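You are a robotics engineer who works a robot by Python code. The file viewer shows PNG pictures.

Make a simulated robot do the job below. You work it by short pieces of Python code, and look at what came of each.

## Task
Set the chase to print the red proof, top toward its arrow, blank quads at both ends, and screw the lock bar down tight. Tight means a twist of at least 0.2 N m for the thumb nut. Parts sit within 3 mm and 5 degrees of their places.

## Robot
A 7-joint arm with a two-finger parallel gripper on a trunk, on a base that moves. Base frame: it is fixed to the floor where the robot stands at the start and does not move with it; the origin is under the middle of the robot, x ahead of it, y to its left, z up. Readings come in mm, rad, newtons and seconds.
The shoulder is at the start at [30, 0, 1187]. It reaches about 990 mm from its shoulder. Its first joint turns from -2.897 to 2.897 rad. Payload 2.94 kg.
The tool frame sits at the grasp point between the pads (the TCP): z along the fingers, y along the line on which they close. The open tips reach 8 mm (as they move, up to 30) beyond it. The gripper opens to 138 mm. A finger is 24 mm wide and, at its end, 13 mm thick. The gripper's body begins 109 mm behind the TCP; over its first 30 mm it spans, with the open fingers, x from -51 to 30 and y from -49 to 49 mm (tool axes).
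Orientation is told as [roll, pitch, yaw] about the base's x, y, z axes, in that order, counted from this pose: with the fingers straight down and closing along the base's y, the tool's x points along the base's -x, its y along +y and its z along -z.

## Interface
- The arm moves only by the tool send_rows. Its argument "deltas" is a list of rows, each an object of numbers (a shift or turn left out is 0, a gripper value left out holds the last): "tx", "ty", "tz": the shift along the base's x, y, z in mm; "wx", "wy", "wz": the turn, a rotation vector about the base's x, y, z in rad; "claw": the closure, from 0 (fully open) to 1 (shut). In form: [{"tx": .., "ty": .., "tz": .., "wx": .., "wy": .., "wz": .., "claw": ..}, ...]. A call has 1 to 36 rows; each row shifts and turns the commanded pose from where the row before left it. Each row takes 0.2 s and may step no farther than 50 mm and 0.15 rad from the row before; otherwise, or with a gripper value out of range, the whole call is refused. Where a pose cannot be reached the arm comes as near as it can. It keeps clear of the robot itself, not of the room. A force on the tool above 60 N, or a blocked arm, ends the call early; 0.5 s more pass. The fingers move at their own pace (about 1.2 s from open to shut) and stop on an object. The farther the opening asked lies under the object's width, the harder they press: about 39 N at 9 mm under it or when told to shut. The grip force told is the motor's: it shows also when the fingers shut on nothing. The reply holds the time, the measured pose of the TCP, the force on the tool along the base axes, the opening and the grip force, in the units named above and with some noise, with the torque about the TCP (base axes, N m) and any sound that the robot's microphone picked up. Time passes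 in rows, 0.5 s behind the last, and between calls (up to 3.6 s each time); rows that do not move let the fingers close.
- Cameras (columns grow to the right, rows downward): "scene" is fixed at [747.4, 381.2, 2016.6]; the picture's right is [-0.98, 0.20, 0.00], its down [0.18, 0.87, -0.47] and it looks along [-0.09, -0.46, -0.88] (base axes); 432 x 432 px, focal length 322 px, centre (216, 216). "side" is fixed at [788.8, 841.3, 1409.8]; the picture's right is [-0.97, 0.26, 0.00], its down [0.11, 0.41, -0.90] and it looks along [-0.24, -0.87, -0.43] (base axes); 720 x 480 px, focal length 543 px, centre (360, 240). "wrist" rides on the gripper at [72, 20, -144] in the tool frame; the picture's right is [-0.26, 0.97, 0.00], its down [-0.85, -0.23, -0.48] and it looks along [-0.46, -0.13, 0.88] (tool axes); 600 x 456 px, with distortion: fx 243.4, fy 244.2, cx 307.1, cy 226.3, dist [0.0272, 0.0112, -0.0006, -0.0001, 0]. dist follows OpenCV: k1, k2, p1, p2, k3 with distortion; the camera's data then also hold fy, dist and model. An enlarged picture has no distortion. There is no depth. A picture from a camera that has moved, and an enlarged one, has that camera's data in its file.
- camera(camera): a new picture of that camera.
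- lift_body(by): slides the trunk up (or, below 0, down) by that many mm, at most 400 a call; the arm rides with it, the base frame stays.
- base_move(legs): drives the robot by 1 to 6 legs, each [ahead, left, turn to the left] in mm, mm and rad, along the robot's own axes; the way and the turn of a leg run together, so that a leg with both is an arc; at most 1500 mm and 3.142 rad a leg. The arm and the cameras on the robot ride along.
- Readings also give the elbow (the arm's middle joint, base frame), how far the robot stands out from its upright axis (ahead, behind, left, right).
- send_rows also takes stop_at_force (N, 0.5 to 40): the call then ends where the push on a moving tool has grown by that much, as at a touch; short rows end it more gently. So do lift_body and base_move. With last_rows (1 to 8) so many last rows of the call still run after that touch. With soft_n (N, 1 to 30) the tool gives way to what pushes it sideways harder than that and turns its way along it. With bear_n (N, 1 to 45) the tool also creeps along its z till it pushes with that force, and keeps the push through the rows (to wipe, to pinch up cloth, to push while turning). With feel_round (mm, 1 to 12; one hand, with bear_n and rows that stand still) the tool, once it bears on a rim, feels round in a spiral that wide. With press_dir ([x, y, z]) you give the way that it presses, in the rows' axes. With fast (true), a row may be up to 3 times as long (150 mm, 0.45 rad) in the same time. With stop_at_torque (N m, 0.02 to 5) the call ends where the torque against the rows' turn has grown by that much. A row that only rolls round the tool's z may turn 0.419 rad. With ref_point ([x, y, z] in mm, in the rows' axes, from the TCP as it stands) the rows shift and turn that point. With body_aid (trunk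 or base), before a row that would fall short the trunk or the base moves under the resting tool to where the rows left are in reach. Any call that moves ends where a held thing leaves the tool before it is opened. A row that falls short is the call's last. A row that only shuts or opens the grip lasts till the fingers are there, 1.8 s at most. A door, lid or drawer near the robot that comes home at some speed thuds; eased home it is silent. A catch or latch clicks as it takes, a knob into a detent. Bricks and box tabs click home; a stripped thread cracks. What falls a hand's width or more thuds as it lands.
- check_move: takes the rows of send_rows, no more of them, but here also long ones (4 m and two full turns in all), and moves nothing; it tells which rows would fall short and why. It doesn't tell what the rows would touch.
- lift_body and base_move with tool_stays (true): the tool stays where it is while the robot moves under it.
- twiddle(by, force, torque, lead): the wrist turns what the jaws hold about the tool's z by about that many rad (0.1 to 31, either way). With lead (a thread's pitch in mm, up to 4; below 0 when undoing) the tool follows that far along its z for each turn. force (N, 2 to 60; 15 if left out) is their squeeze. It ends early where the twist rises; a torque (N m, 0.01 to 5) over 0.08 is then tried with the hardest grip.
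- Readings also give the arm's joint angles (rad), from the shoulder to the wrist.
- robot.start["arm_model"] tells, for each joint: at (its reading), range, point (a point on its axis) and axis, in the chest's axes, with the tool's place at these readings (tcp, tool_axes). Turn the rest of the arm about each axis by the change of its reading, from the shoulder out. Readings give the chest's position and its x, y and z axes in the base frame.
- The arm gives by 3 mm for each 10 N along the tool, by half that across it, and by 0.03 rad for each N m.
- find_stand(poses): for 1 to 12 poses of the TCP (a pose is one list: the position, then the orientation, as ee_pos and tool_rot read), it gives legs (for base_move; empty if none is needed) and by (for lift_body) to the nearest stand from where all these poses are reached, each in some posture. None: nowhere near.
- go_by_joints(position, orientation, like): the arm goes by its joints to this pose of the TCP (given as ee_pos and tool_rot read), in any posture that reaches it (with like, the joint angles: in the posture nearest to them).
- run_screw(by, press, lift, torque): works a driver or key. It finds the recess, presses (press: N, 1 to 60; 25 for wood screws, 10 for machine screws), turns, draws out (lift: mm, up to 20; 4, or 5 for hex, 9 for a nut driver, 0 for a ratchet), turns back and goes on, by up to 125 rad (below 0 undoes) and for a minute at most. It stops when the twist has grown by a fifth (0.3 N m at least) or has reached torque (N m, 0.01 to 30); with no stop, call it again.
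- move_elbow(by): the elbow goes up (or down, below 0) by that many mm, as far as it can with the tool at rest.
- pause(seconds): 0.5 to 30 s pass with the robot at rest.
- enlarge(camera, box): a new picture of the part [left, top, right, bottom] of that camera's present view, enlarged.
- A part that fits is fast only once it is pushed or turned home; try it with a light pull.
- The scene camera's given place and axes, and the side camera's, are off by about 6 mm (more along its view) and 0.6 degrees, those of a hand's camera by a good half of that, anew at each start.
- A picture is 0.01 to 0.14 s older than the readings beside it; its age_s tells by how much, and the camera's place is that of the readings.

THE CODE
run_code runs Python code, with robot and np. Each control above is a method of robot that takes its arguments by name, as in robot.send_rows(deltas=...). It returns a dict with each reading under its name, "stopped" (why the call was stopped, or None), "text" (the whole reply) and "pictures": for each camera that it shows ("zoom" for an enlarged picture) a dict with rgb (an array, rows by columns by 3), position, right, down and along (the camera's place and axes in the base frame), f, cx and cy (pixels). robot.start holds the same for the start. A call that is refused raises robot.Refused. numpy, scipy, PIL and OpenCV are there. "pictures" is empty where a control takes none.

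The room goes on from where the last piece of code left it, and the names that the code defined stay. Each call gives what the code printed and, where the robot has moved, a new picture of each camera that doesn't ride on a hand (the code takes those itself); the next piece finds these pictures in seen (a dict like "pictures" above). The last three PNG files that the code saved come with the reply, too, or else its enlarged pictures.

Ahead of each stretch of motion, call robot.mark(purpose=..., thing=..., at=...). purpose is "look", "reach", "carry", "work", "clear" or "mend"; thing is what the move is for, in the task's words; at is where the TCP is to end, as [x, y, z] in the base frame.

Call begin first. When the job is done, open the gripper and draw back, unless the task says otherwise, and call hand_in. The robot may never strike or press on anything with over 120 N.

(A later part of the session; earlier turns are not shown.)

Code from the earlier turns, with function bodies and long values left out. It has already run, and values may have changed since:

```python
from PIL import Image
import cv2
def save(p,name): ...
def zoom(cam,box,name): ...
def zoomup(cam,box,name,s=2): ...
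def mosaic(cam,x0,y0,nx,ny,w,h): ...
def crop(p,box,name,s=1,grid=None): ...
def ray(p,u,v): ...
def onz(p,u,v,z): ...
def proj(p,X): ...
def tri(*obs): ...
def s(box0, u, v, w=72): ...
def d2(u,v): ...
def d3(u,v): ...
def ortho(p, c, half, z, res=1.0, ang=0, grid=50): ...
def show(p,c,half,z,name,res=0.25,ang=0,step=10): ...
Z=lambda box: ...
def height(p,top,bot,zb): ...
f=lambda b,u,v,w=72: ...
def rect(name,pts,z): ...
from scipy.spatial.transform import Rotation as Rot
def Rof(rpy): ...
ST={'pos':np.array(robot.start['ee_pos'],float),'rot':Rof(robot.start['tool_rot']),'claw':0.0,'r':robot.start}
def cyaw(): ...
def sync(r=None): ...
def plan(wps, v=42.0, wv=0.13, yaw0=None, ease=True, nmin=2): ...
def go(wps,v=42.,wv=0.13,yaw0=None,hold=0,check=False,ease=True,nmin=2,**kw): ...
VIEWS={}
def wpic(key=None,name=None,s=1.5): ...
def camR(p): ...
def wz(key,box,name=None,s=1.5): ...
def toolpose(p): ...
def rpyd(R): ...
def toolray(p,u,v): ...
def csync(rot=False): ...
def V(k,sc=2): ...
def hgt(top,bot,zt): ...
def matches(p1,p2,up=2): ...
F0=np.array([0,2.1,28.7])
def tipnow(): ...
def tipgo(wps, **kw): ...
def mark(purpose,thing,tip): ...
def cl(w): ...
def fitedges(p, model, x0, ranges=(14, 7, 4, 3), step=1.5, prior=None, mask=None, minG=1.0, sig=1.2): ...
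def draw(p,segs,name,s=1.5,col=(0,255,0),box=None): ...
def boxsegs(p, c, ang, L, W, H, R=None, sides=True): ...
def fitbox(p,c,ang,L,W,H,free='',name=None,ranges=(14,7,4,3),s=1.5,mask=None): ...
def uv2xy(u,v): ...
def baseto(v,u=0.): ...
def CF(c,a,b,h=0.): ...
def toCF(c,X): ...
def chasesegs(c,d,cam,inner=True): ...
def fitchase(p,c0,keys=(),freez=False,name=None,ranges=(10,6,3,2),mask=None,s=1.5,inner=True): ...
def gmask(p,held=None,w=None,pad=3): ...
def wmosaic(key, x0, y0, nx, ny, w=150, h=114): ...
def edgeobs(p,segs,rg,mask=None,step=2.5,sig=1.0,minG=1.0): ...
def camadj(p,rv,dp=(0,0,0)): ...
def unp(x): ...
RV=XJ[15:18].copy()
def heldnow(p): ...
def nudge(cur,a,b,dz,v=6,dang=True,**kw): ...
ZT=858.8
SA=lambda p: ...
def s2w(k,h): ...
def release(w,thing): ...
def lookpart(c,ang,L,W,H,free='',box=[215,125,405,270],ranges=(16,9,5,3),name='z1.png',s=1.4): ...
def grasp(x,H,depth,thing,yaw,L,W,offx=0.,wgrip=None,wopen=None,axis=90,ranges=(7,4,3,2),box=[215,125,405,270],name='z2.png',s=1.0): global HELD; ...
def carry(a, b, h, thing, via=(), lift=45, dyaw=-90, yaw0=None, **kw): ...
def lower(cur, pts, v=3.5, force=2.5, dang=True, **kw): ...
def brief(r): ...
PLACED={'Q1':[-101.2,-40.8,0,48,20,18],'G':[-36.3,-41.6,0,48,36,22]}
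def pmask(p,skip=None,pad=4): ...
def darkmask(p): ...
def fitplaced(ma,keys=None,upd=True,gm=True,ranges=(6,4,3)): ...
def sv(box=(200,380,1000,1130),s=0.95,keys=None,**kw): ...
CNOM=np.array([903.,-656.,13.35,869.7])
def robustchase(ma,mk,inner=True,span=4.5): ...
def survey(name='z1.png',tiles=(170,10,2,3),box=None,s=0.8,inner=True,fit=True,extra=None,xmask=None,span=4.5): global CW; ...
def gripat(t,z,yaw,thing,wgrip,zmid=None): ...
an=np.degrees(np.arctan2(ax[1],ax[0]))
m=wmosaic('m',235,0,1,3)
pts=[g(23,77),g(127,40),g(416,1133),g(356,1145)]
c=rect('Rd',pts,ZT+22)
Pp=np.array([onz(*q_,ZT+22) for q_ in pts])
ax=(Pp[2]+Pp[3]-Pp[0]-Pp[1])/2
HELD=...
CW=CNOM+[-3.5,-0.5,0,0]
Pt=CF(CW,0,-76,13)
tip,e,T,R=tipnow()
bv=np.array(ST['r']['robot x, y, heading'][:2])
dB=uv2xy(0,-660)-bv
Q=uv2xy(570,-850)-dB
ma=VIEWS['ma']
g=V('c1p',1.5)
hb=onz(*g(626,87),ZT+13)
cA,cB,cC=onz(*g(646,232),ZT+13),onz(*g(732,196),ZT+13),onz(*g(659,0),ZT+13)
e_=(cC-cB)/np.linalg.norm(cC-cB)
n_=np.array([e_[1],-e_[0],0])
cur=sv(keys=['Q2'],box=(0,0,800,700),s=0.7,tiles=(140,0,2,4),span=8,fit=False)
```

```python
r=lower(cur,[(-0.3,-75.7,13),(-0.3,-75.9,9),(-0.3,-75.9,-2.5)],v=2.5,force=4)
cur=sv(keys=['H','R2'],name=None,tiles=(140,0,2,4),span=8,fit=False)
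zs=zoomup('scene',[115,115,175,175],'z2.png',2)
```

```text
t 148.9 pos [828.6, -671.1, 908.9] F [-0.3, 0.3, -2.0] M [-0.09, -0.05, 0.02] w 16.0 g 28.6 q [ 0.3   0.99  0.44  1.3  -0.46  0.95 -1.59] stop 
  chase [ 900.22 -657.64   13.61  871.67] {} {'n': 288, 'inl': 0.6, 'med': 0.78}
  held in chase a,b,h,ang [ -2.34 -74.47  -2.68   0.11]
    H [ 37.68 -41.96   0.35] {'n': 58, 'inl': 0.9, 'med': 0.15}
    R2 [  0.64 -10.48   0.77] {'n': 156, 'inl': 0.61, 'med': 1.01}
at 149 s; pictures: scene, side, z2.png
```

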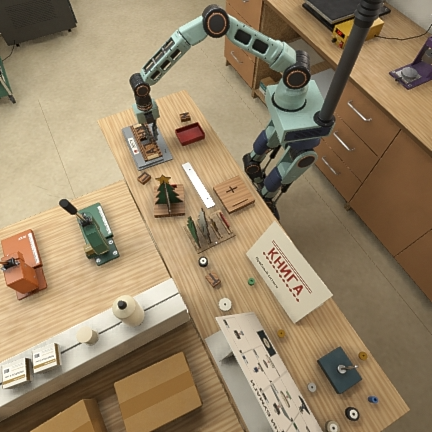

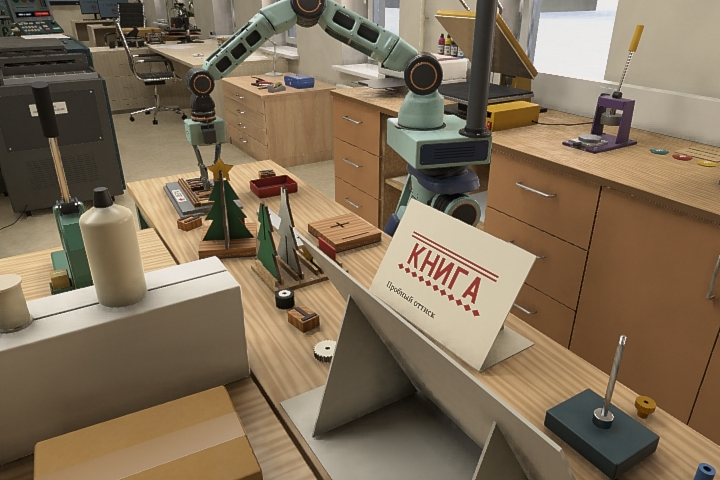

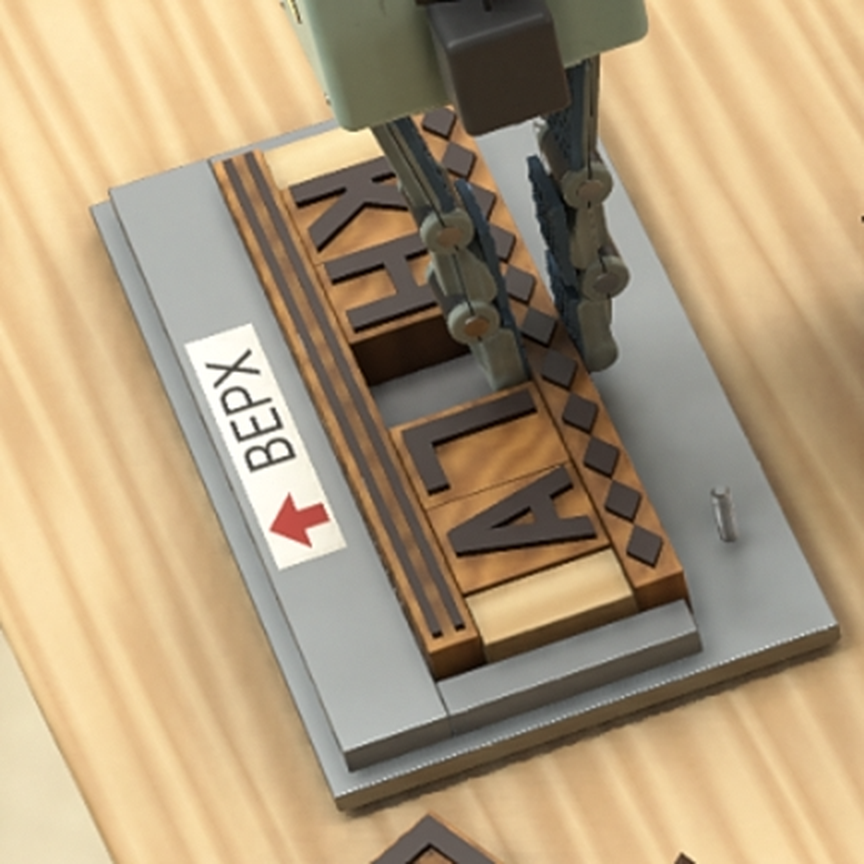

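```python
def cshow(p,a,b,h,half,name,res=0.125,C=None,step=5):
    C=CW if C is None else C
    c=CF(C,a,b,h); im=ortho(p,c[:2],half,c[2],res,np.radians(C[2])).copy(); H,W=im.shape[:2]
    for k in range(-140,141,step):
        x=int(round(W/2+(k-a)/res)); y=int(round(H/2-(k-b)/res))
        if 0<=x<W: cv2.line(im,(x,0),(x,8),(255,0,0),1); cv2.putText(im,str(k),(x-10,20),0,0.33,(0,0,255),1)
        if 0<=y<H: cv2.line(im,(0,y),(8,y),(255,0,0),1); cv2.putText(im,str(k),(10,y+4),0,0.33,(0,0,255),1)
    Image.fromarray(im).save(name)
PLACED['R2'][:3]=[0.8,-9.4,0.2]; PLACED['H'][:3]=[37.9,-42.2,0.2]
ma=VIEWS['ma']; mk=gmask(VIEWS['m'],HELD)|ma['void']|pmask(ma,pad=8)
CW,_=fitchase(ma,np.array([899.5,-657,13.38,870.]),[],freez=True,ranges=(7,4,3,3),mask=mk,inner=False,name='z2.png',s=0.6)
c,a=heldnow(VIEWS['m']); cur=np.r_[toCF(CW,c)-[0,0,22],(a-CW[2]+45)%90-45]; print(cur)
cshow(ma,15,-45,22,(50,50),'z1.png')
```

```text
chase [ 899.11 -655.36   13.62  868.54] {} {'n': 210, 'inl': 0.72, 'med': 0.57}
[  0.12 -73.93   0.45   0.1 ]
at 149 s; pictures: z2.png, z1.png
```

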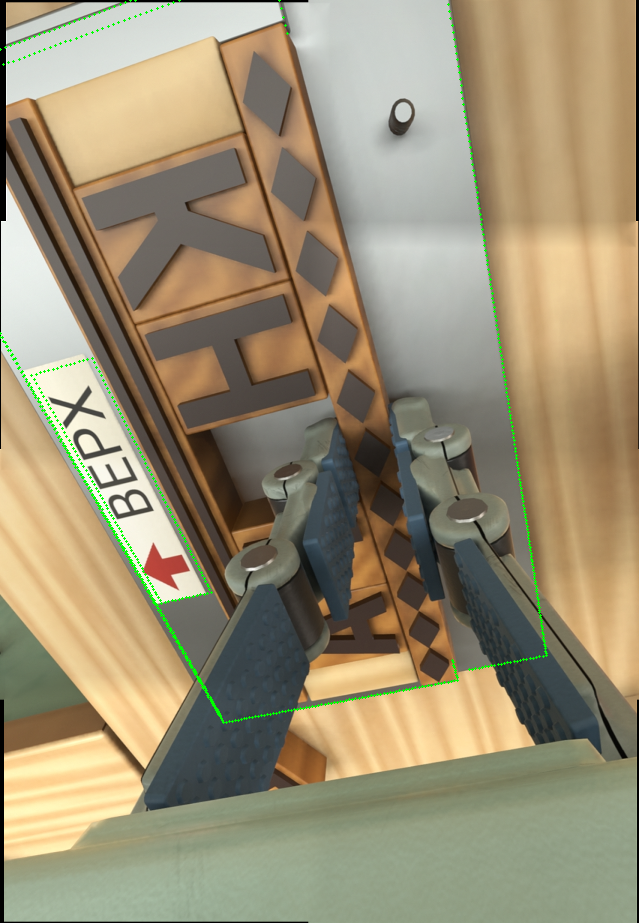

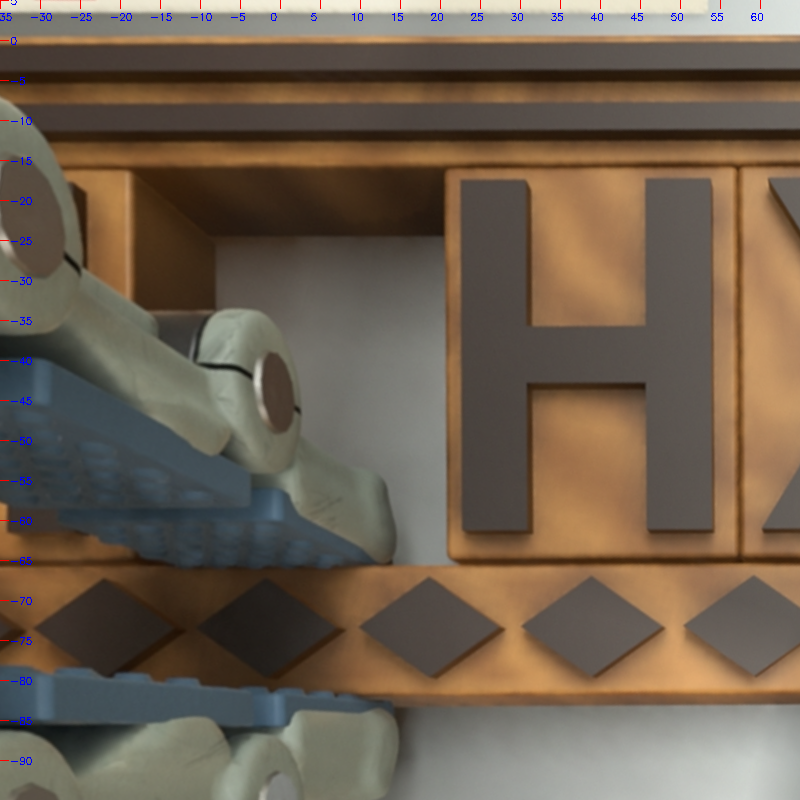

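```python
CW=np.array([899.3,-656.8,13.38,869.6]); cur=np.array([0,-74.7,0,0.])
r=lower(cur,[(0.5,-76.0,0)],v=2,force=None)
tip,e=release(30,'diamond rule'); HELD=None
PLACED['Rd']=[0,-75.8,0,16,222,22]
P=s2w('I',22)+[-3,3,0]
mark('reach','sort И',P-[0,0,5])
tipgo([(tip[0],tip[1],tip[2]+26,e[2],cl(32)),(tip[0]-50,tip[1]-40,932,101,cl(55)),(P[0]+6,P[1]+4,914,96,cl(64)),(P[0],P[1],P[2]+11,95.8,cl(64))],hold=1)
x=lookpart(P,185.8,48,36,22,s=1.2)
zs=zoomup('scene',[115,115,175,175],'z2.png',2)
```

```text
t 149.5 pos [827.0, -672.8, 909.1] F [0.4, -0.1, 0.3] M [-0.09, -0.02, 0.04] w 16.0 g 29.0 q [ 0.31  0.98  0.44  1.31 -0.46  0.94 -1.59] stop 
  tip [ 824.82 -674.22  880.92] [ -0.21   0.19 103.86]
  tip [ 825.3  -673.91  880.06] [ -0.23   0.33 103.77]
t 152.0 pos [664.7, -790.3, 919.8] F [1.0, 0.8, -0.7] M [-0.01, -0.01, -0.01] w 61.8 g 0.0 q [ 0.66  0.67  0.41  1.91 -0.41  0.65 -1.67] stop 
  tip [ 660.54 -791.4   890.32] [-0.14 -0.14 95.99]
  box [ 659.15 -795.28  185.84] [] {'n': 130, 'inl': 0.94, 'med': 0.26}
at 152 s; pictures: scene, side, z1.png, z2.png
```

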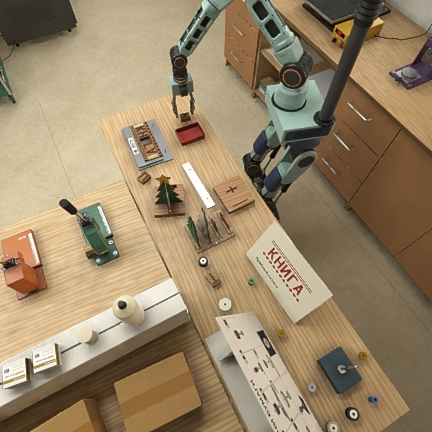

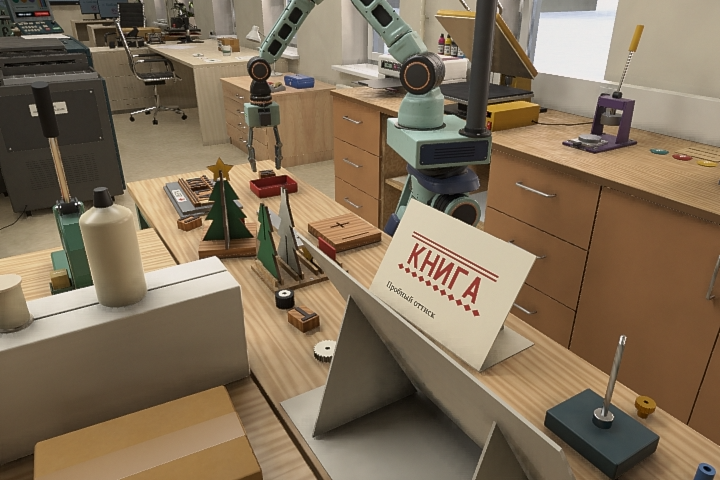

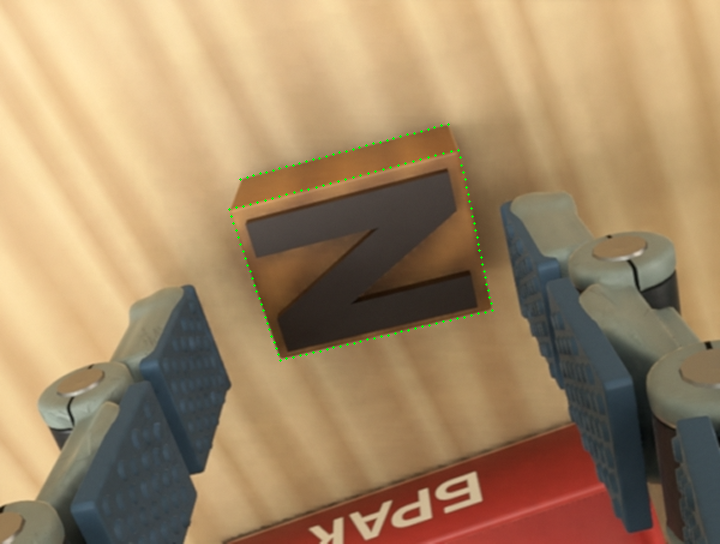

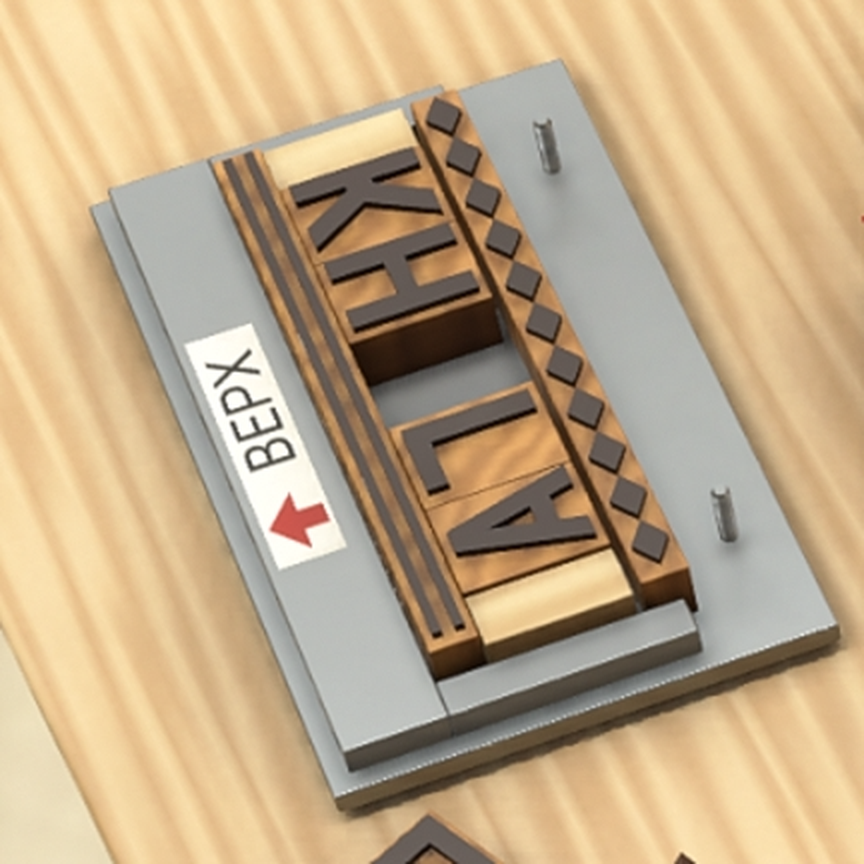

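```python
PLACED['Rd'][1]=-76.8
ok=grasp(x,22,5,'sort И',x[2]-90,48,36,wgrip=39,s=0.8)
if ok and 46<ST['r']['width']<50:
    print('depth',F0[2]-HELD['c'][2])
    carry(0.3,-43,28,'sort И',via=[(780,-715,948,101)],dyaw=90)
    cur=sv(keys=['G','H','R2','Rd'],box=(0,0,1000,1250),s=0.8,tiles=(160,0,2,4),span=8)
```

```text
tip [ 660.54 -791.4   890.32] [-0.14 -0.14 95.99]
  tip [ 660.54 -791.4   890.32] [-0.14 -0.14 95.99]
t 153.3 pos [665.0, -797.4, 906.5] F [-0.1, 0.5, -0.1] M [-0.02, 0.02, -0.03] w 61.8 g 0.0 q [ 0.65  0.7   0.39  1.9  -0.43  0.63 -1.67] stop 
  tip [ 660.78 -796.93  877.78] [-0.21 -0.09 95.43]
t 154.0 pos [665.1, -797.5, 906.5] F [-0.6, -0.4, 0.7] M [-0.02, 0.0, 0.01] w 47.9 g 32.4 q [ 0.65  0.7   0.39  1.9  -0.43  0.63 -1.67] stop 
    ['mean force: [0.18, 0.13, 0.04]']
  box [ 661.05 -793.88  185.58  880.82] ['z'] {'n': 124, 'inl': 0.98, 'med': 0.21}
  HELD [-3.14  1.55 25.67] table z seen 858.8248831353706
depth 3.031225391711864
  tip [ 660.81 -797.05  877.77] [-0.22 -0.08 95.43]
  tip [ 660.81 -797.05  877.77] [-0.22 -0.08 95.43]
t 156.6 pos [858.6, -669.5, 944.8] F [0.4, -0.6, 0.6] M [0.0, 0.04, -0.01] w 47.9 g 31.3 q [ 0.28  1.01  0.45  1.12 -0.43  1.09 -1.63] stop 
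  tip [ 856.53 -671.4   916.58] [ -0.34  -0.06 103.46]
  chase [ 899.06 -657.65   13.49  868.6 ] {} {'n': 296, 'inl': 0.96, 'med': 0.26}
  box [ 856.36 -668.25 -166.37] [] {'n': 116, 'inl': 0.94, 'med': 0.34}
  held in chase a,b,h,ang [  0.35 -44.    29.02   0.14]
    G [-37.12 -42.03   0.52] {'n': 47, 'inl': 0.85, 'med': 0.42}
    H [ 38.   -41.56   0.52] {'n': 94, 'inl': 0.87, 'med': 0.25}
    R2 [ 1.23 -9.77  0.69] {'n': 226, 'inl': 0.57, 'med': 0.96}
    Rd [ -0.15 -76.62   0.37] {'n': 187, 'inl': 0.94, 'med': 0.26}
at 157 s; pictures: scene, side, z2.png, z1.png
```

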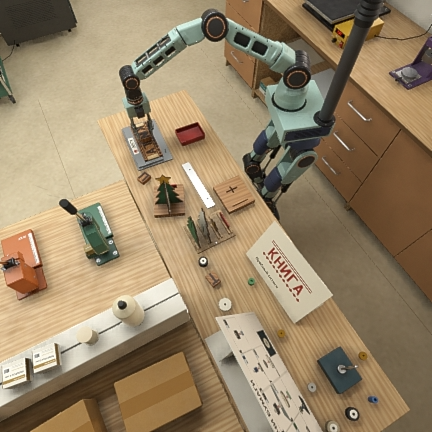

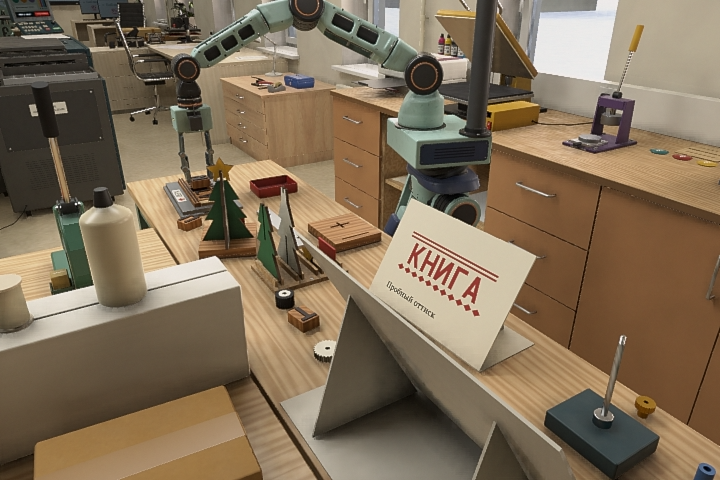

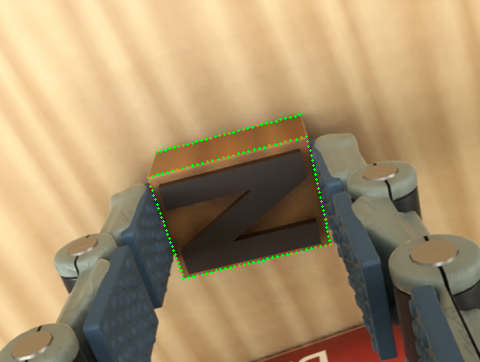

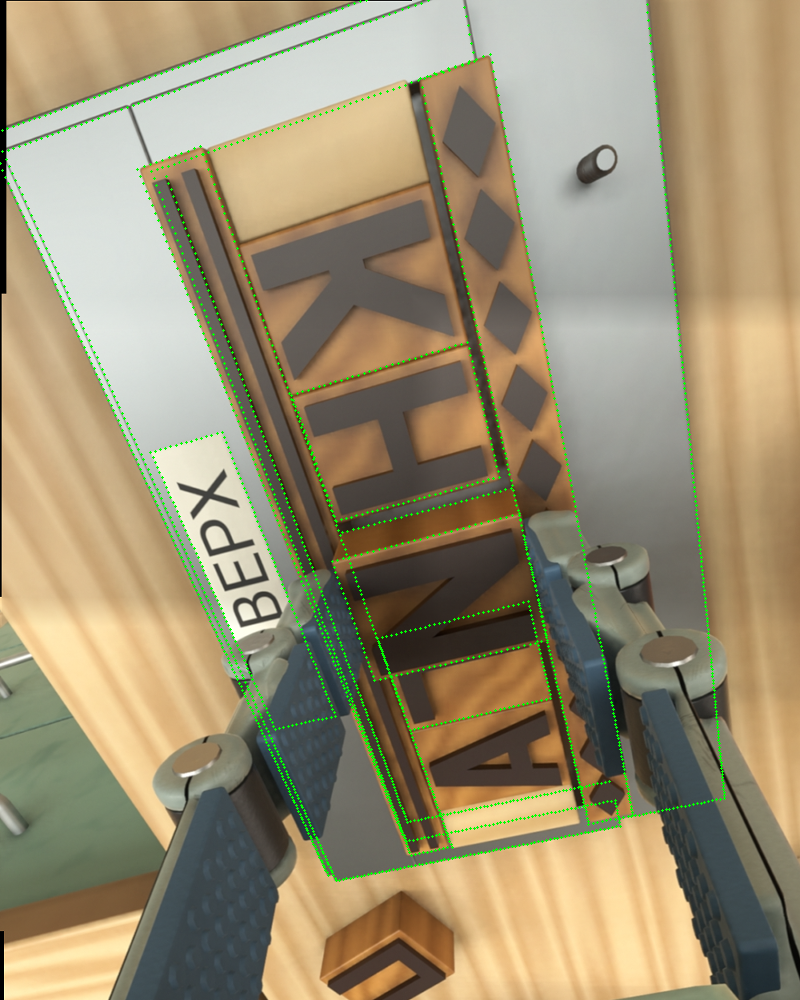

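```python
cur[3]=-0.2
r=lower(cur,[(0.45,-43.0,25.5),(0.45,-43.0,18),(0.45,-42.8,6.5)],v=3,force=2.5)
cur=sv(keys=['H','Rd'],box=(200,400,900,1100),s=0.8,tiles=(160,0,2,4),span=8,fit=False)
zs=zoomup('scene',[115,115,175,175],'z2.png',2)
```

```text
t 159.2 pos [862.9, -669.0, 923.9] F [-0.3, 0.1, 0.1] M [-0.04, 0.02, -0.01] w 47.9 g 31.6 q [ 0.27  1.05  0.44  1.11 -0.44  1.06 -1.63] stop stopped in row 10: the force on the tool changed by as much as was ask
  chase [ 897.81 -656.51   13.63  870.21] {} {'n': 255, 'inl': 0.92, 'med': 0.26}
  held in chase a,b,h,ang [ -0.61 -40.7    7.37   0.08]
    H [ 38.   -41.46   0.39] {'n': 71, 'inl': 1.0, 'med': 0.24}
    Rd [ -0.27 -76.59   0.4 ] {'n': 155, 'inl': 0.97, 'med': 0.24}
at 159 s; pictures: scene, side, z1.png, z2.png
```

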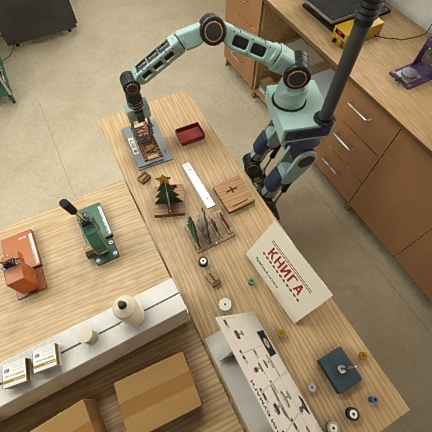

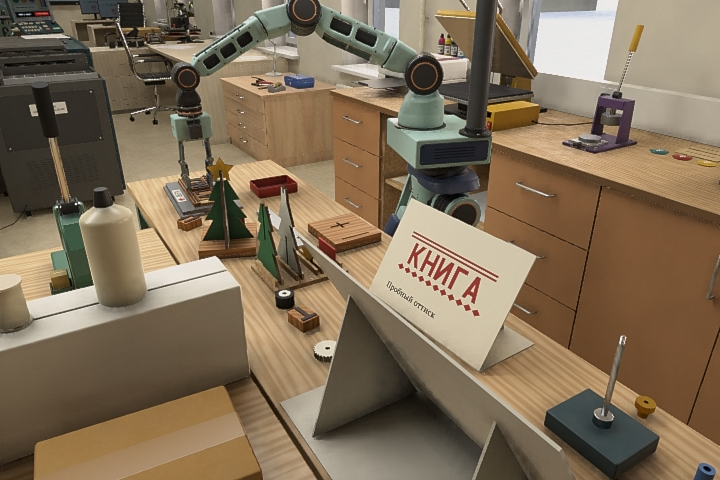

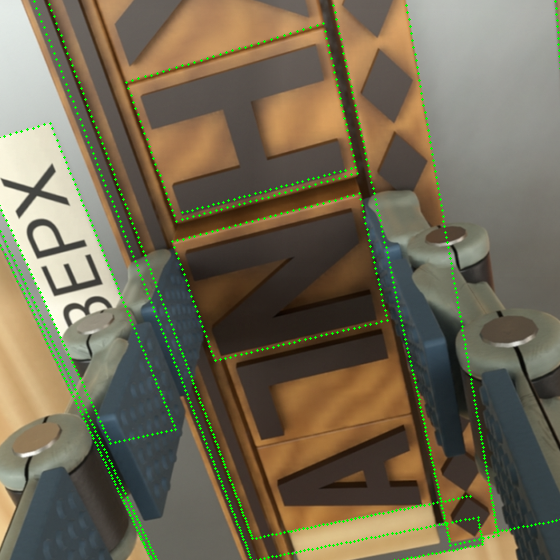

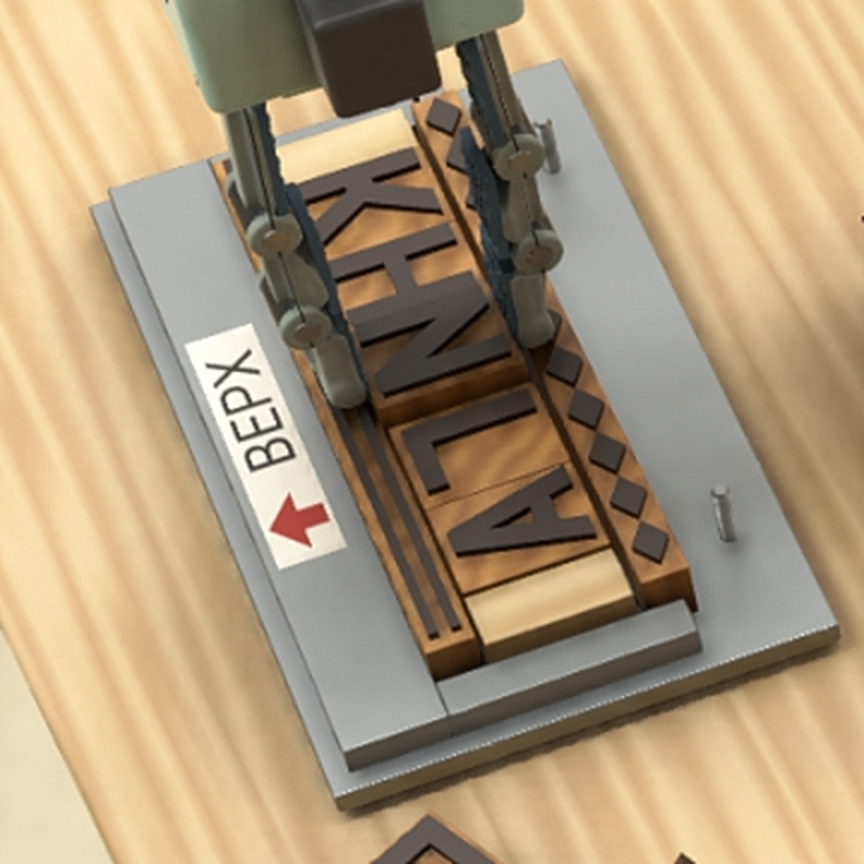

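```python
tip,e=release(98,'sort И'); HELD=None
PLACED['I']=[0,-41.2,0,48,36,22]; PLACED['R2'][:3]=[0.8,-8.4,0]
zs=zoomup('scene',[115,115,175,175],'z2.png',2)
sv(keys=['I','H','Rd'],box=(0,0,1000,1250),s=0.7,tiles=(160,0,2,4),span=8)
T,R=toolpose(VIEWS['m']); tc=toCF(CW,T+R@np.array([0,1.55,28.7])); print(tc,rpyd(R),ST['r']['width'])
```

```text
tip [ 858.32 -668.69  896.54] [ -0.24  -0.05 103.56]
  chase [ 897.86 -656.95   13.49  870.75] {} {'n': 274, 'inl': 0.93, 'med': 0.26}
    I [ -0.08 -40.94   0.42] {'n': 94, 'inl': 0.99, 'med': 0.23}
    H [ 37.7  -41.27   0.56] {'n': 93, 'inl': 0.76, 'med': 0.21}
    Rd [ -0.58 -76.43   0.56] {'n': 294, 'inl': 0.99, 'med': 0.25}
[  2.23 -40.53  25.89] [ -0.24  -0.05 103.56] 98.2
at 160 s; pictures: scene, side, z2.png, z1.png
```

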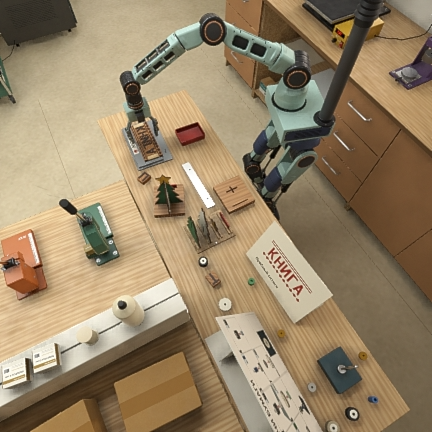

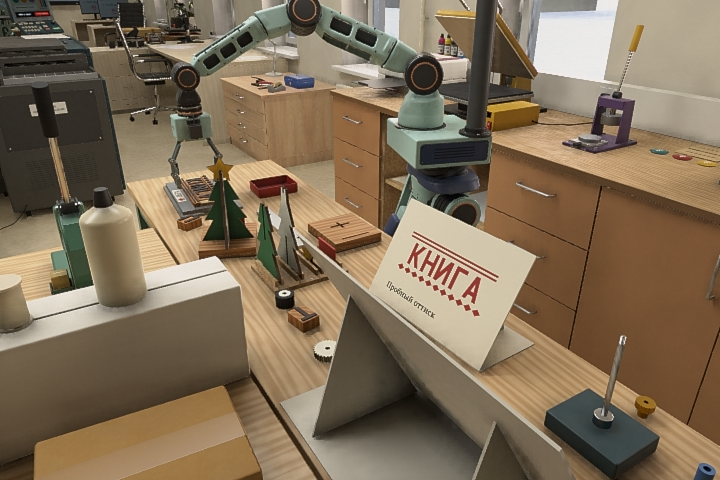

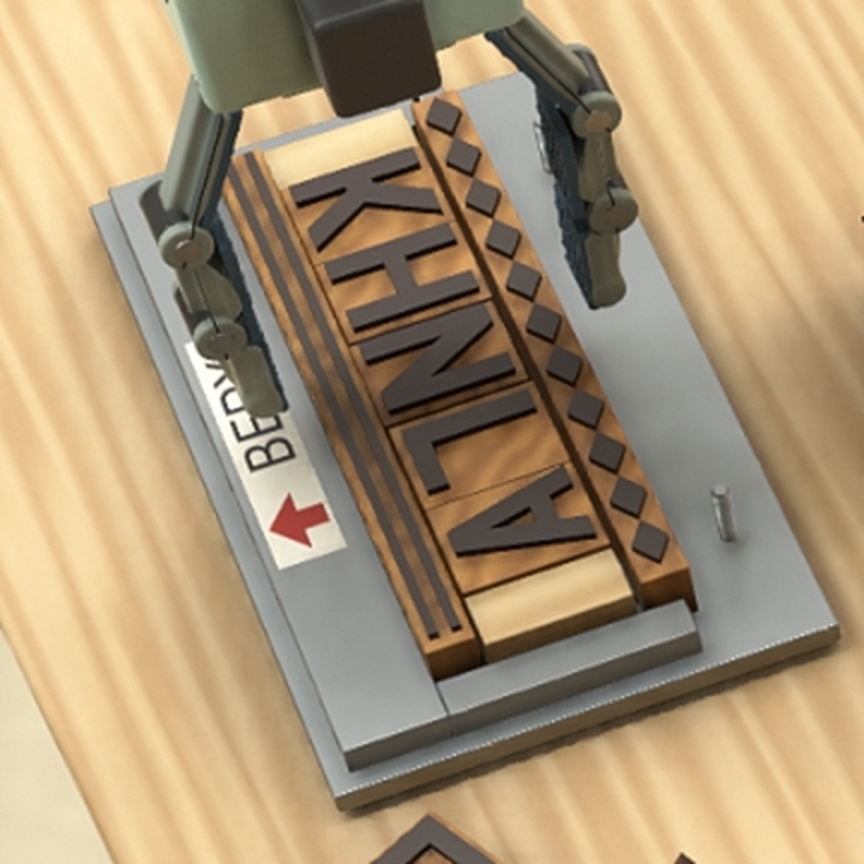

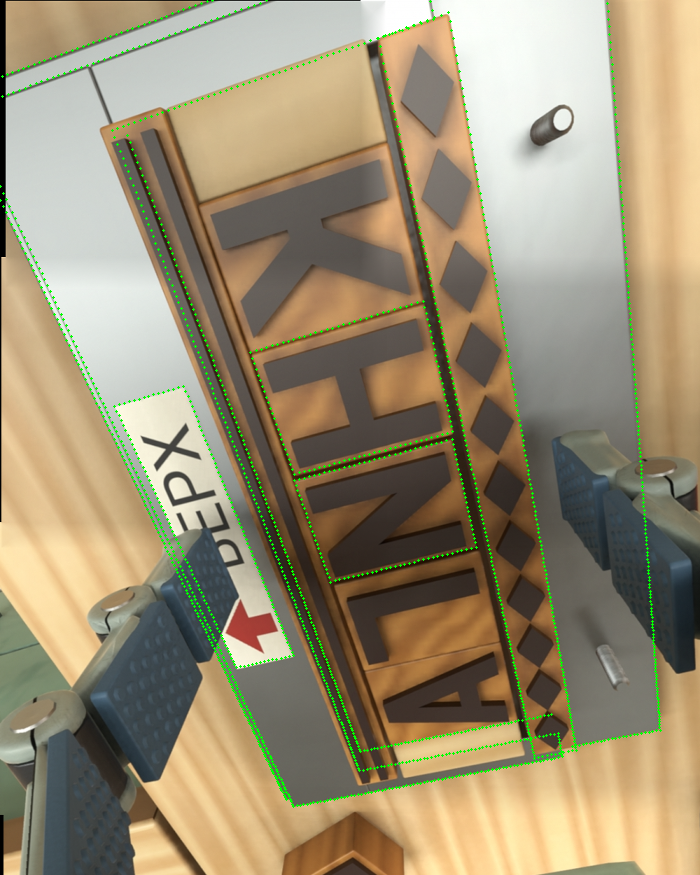

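```python
mark('work','rules and line of type',CF(CW,0,-41.3,12))
r=lower(np.r_[tc,0],[(0.5,-41.4,11.8)],v=5,force=3)
if not r['stopped']:
    r=robot.send_rows(deltas=[dict(claw=cl(90)),dict(claw=cl(85)),dict(claw=cl(80))]); ST['claw']=cl(80); brief(r)
PLACED['Rd'][:3]=[-0.3,-73.8,0.1]
zs=zoomup('scene',[115,115,175,175],'z2.png',2)
sv(keys=['I','H','Rd','R2'],box=(0,0,1000,1250),s=0.7,tiles=(160,0,2,4),span=8)
```

```text
t 161.4 pos [858.8, -666.4, 908.9] F [-0.5, 1.1, 0.8] M [0.02, -0.02, 0.0] w 98.2 g 0.1 q [ 0.26  1.07  0.43  1.12 -0.45  1.04 -1.62] stop 
t 162.7 pos [859.0, -667.4, 908.9] F [0.1, 0.0, -1.0] M [-0.01, -0.01, -0.03] w 80.1 g 0.2 q [ 0.26  1.07  0.43  1.12 -0.45  1.04 -1.62] stop 
    ['mean force: [-0.14, 0.15, 0.06]']
  chase [ 899.64 -656.95   13.38  870.13] {} {'n': 207, 'inl': 0.88, 'med': 0.45}
    I [  0.16 -40.84   0.73] {'n': 92, 'inl': 0.85, 'med': 0.44}
    H [ 37.1  -40.43   0.71] {'n': 97, 'inl': 0.84, 'med': 0.33}
    Rd [ -2.1  -73.85  -0.43] {'n': 133, 'inl': 0.5, 'med': 1.17}
    R2 [ 1.07 -9.01  0.71] {'n': 160, 'inl': 0.96, 'med': 0.01}
at 163 s; pictures: scene, side, z2.png, z1.png
```

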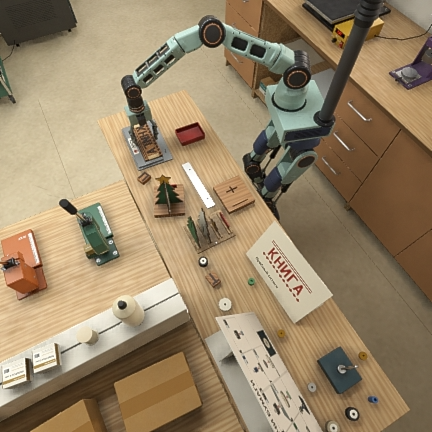

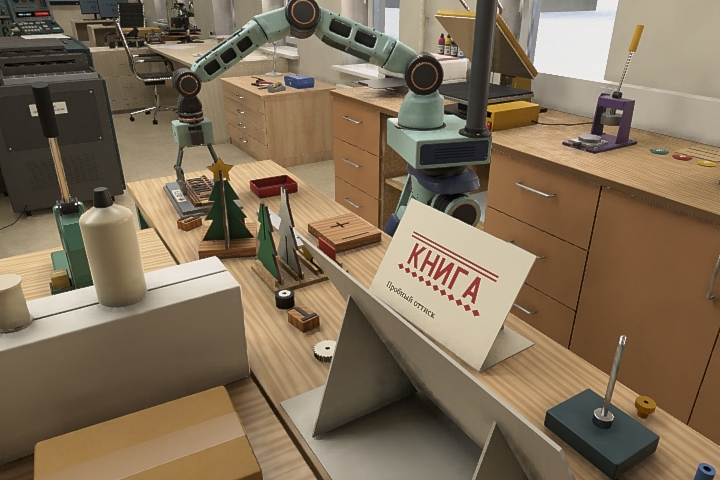

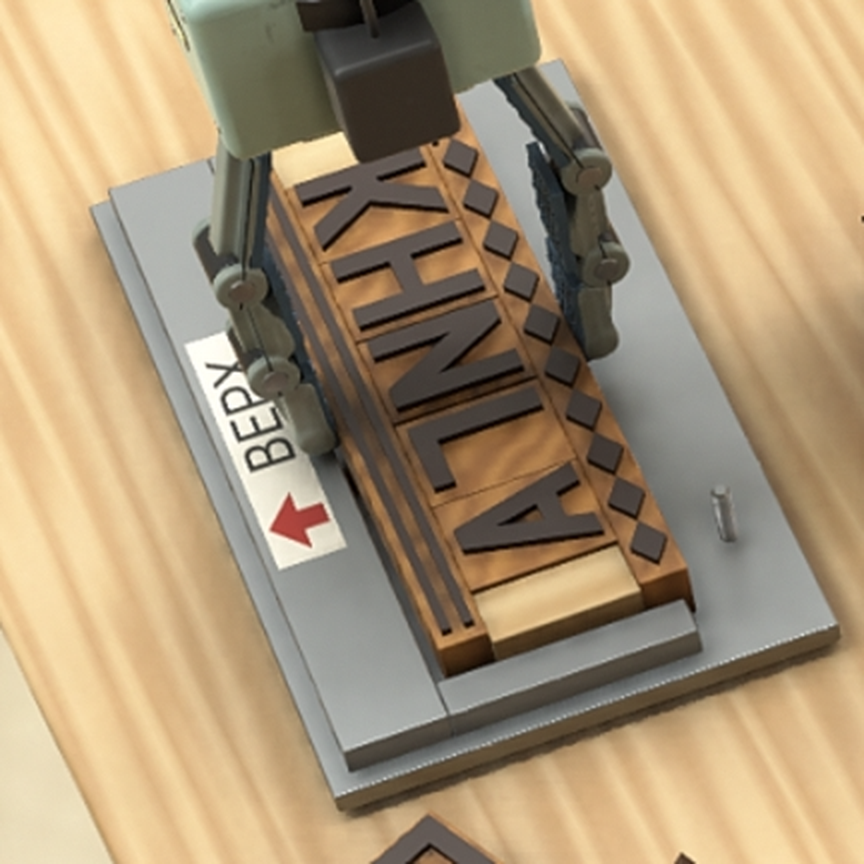

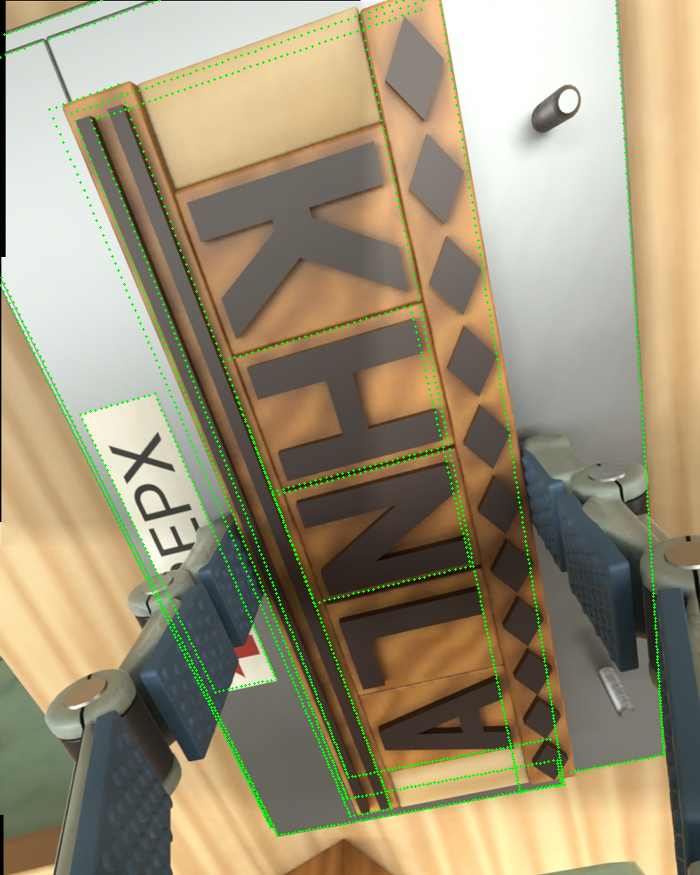

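```python
T,R=toolpose(VIEWS['m']); tc=toCF(CW,T+R@np.array([0,1.55,28.7])); print(tc,rpyd(R))
def shiftplaced(b):
    for k in PLACED: PLACED[k][1]=b+{'R2':32,'Rd':-32}.get(k,0); PLACED[k][2]=0.2
    for k,a in dict(Q1=-101.7,A=-73.5,G=-37.3,I=0,H=37.7,K=73.9,Q2=102,R2=0.7,Rd=-0.3).items(): PLACED[k][0]=a
shiftplaced(tc[1]); ma=VIEWS['ma']
sg=fitplaced(ma,['I','H','K','Rd','R2'],ranges=(4,3,2))
cshow(ma,10,-50,22,(125,65),'z1.png',res=0.22,step=10)
```

```text
[  0.33 -43.77  10.98] [  0.14   0.04 103.77]
    I [  0.2  -43.72   0.7 ] {'n': 93, 'inl': 0.87, 'med': 0.44}
    H [ 37.14 -43.59   0.71] {'n': 84, 'inl': 0.94, 'med': 0.25}
    K [ 74.04 -43.63   0.61] {'n': 68, 'inl': 0.74, 'med': 0.16}
    Rd [  0.77 -76.24   0.67] {'n': 235, 'inl': 0.95, 'med': 0.28}
    R2 [  1.11 -11.97   0.49] {'n': 188, 'inl': 0.76, 'med': 0.77}
at 163 s; pictures: z1.png
```

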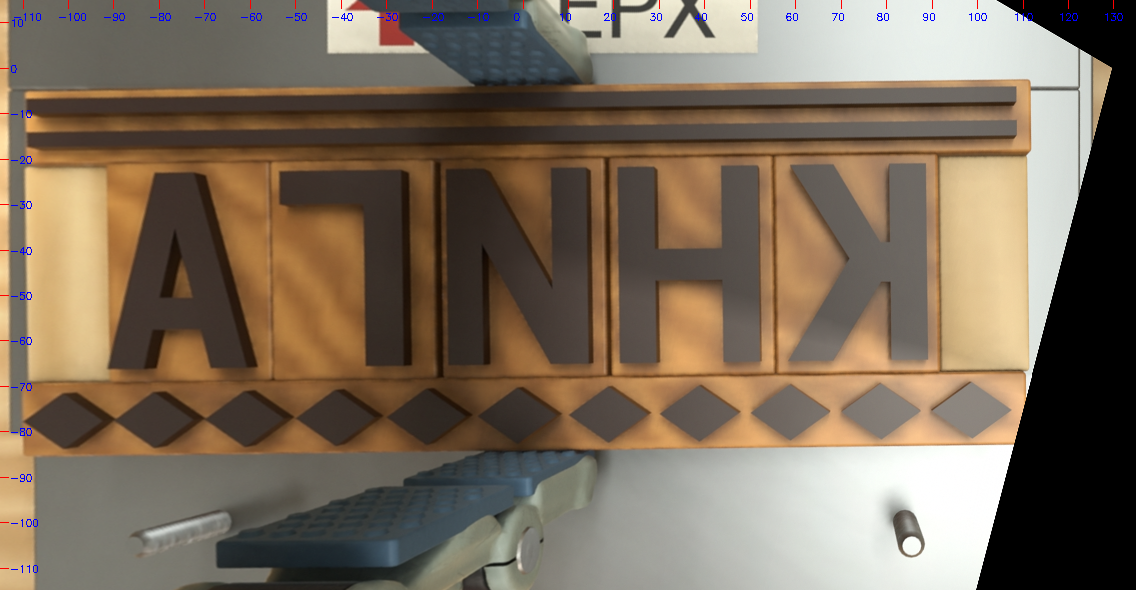

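```python
mark('work','rules and line of type',CF(CW,0,-41,12))
r=lower(np.r_[tc,0.5],[(0.2,-41.0,tc[2]+0.8)],v=1.2,force=4)
sv(keys=['I'],name=None,tiles=(160,0,2,4),span=8)
T,R=toolpose(VIEWS['m']); tc=toCF(CW,T+R@np.array([0,1.55,28.7])); print(tc,rpyd(R))
shiftplaced(tc[1]); ma=VIEWS['ma']
sg=fitplaced(ma,['I','H','K','Rd','R2'],ranges=(4,3,2))
cshow(ma,10,-50,22,(125,65),'z1.png',res=0.22,step=10)
zs=zoomup('scene',[115,115,175,175],'z2.png',2)
```

```text
t 163.9 pos [861.3, -667.6, 908.6] F [-2.2, -0.1, -0.3] M [-0.01, 0.07, 0.0] w 80.1 g 1.1 q [ 0.26  1.08  0.43  1.09 -0.44  1.06 -1.62] stop 
  chase [ 899.22 -657.18   13.38  869.93] {} {'n': 234, 'inl': 0.94, 'med': 0.38}
    I [  0.56 -43.13   0.13] {'n': 79, 'inl': 0.92, 'med': 0.28}
[  1.31 -41.01  11.36] [  0.26   0.03 103.29]
    I [  0.57 -40.94   0.09] {'n': 94, 'inl': 0.86, 'med': 0.45}
    H [ 37.32 -41.2    0.13] {'n': 87, 'inl': 0.92, 'med': 0.47}
    K [ 74.14 -41.05   0.14] {'n': 97, 'inl': 0.6, 'med': 0.68}
    Rd [ -0.15 -73.18   0.37] {'n': 191, 'inl': 0.79, 'med': 0.67}
    R2 [ 1.21 -8.86  0.12] {'n': 248, 'inl': 0.98, 'med': 0.56}
at 164 s; pictures: scene, side, z1.png, z2.png
```

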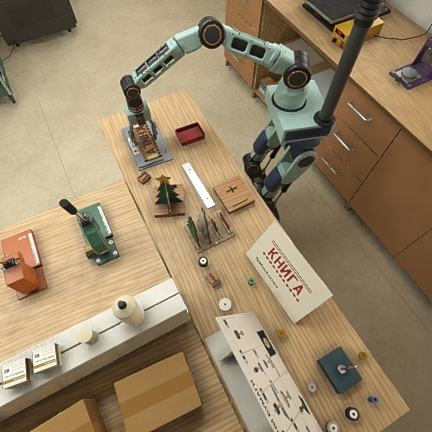

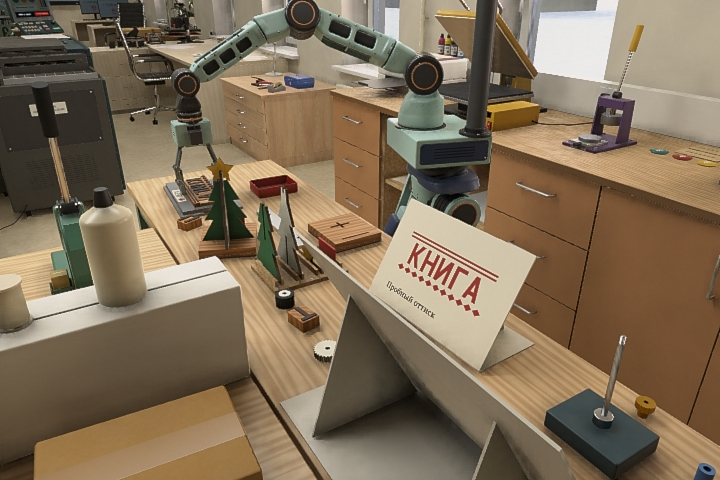

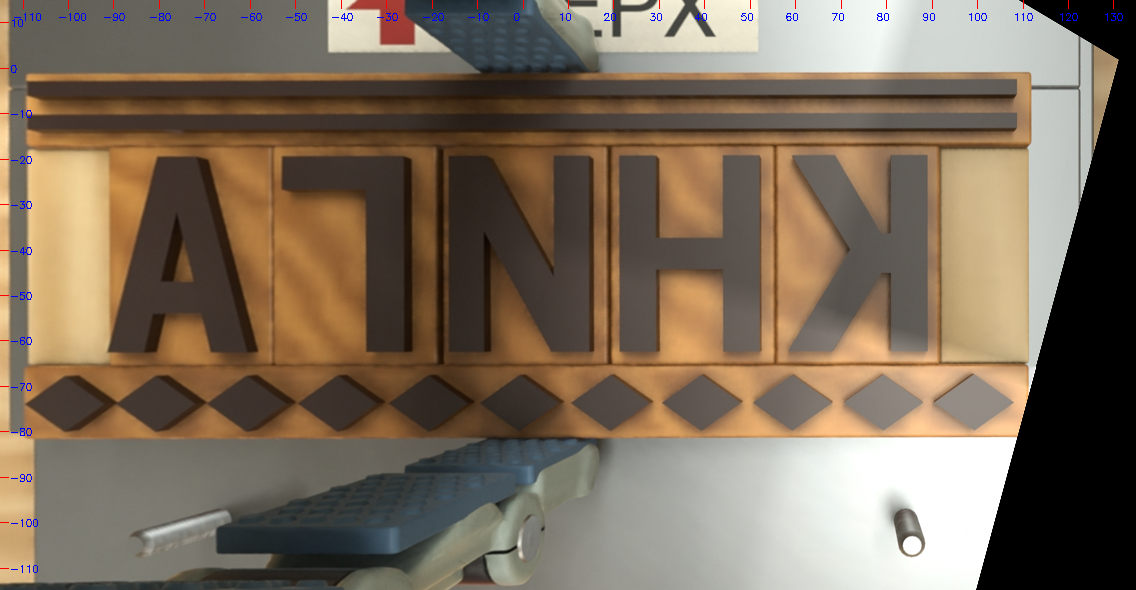

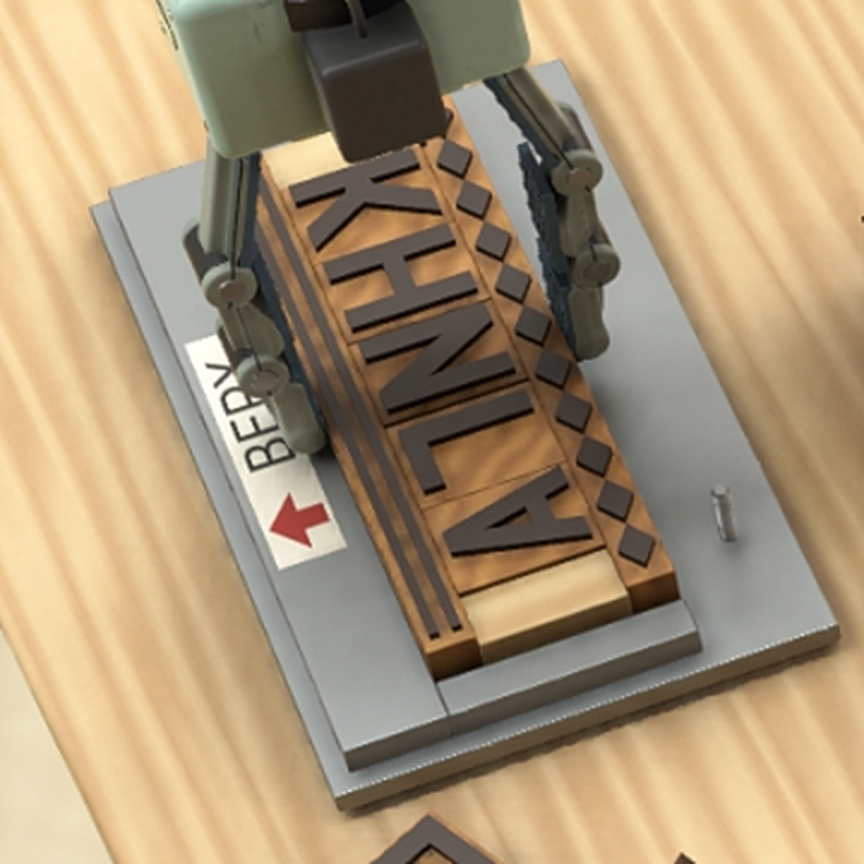

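```python
tip,e=release(92,'rules and line of type')
P=s2w('bar',13)+[-4,3,0]
mark('reach','lock bar',P-[0,0,5])
tipgo([(tip[0],tip[1],tip[2]+30,e[2],cl(92)),(tip[0]-70,tip[1]+70,932,104,cl(70)),(P[0]+4,P[1]-12,915,107,cl(50)),(P[0],P[1],ZT+30,107,cl(48))],hold=1)
m=wmosaic('m',160,0,2,3); ma=camadj(m,RV); VIEWS['b1']=ma
Image.fromarray(m['rgb']).save('z1.png')
ZFORM=zoomup('scene',[115,115,175,175],'z2.png',1)
```

```text
tip [ 859.08 -668.07  881.29] [  0.26   0.03 103.29]
  tip [ 859.17 -667.97  881.39] [  0.26   0.03 103.29]
t 167.3 pos [666.7, -396.2, 914.5] F [0.2, -0.3, 0.0] M [0.01, -0.03, -0.02] w 48.1 g 0.1 q [-0.17  0.76  0.45  1.75 -0.46  0.74 -1.01] stop 
  tip [ 663.45 -397.41  886.93] [  0.19   0.17 107.11]
at 167 s; pictures: scene, side, z1.png, z2.png
```

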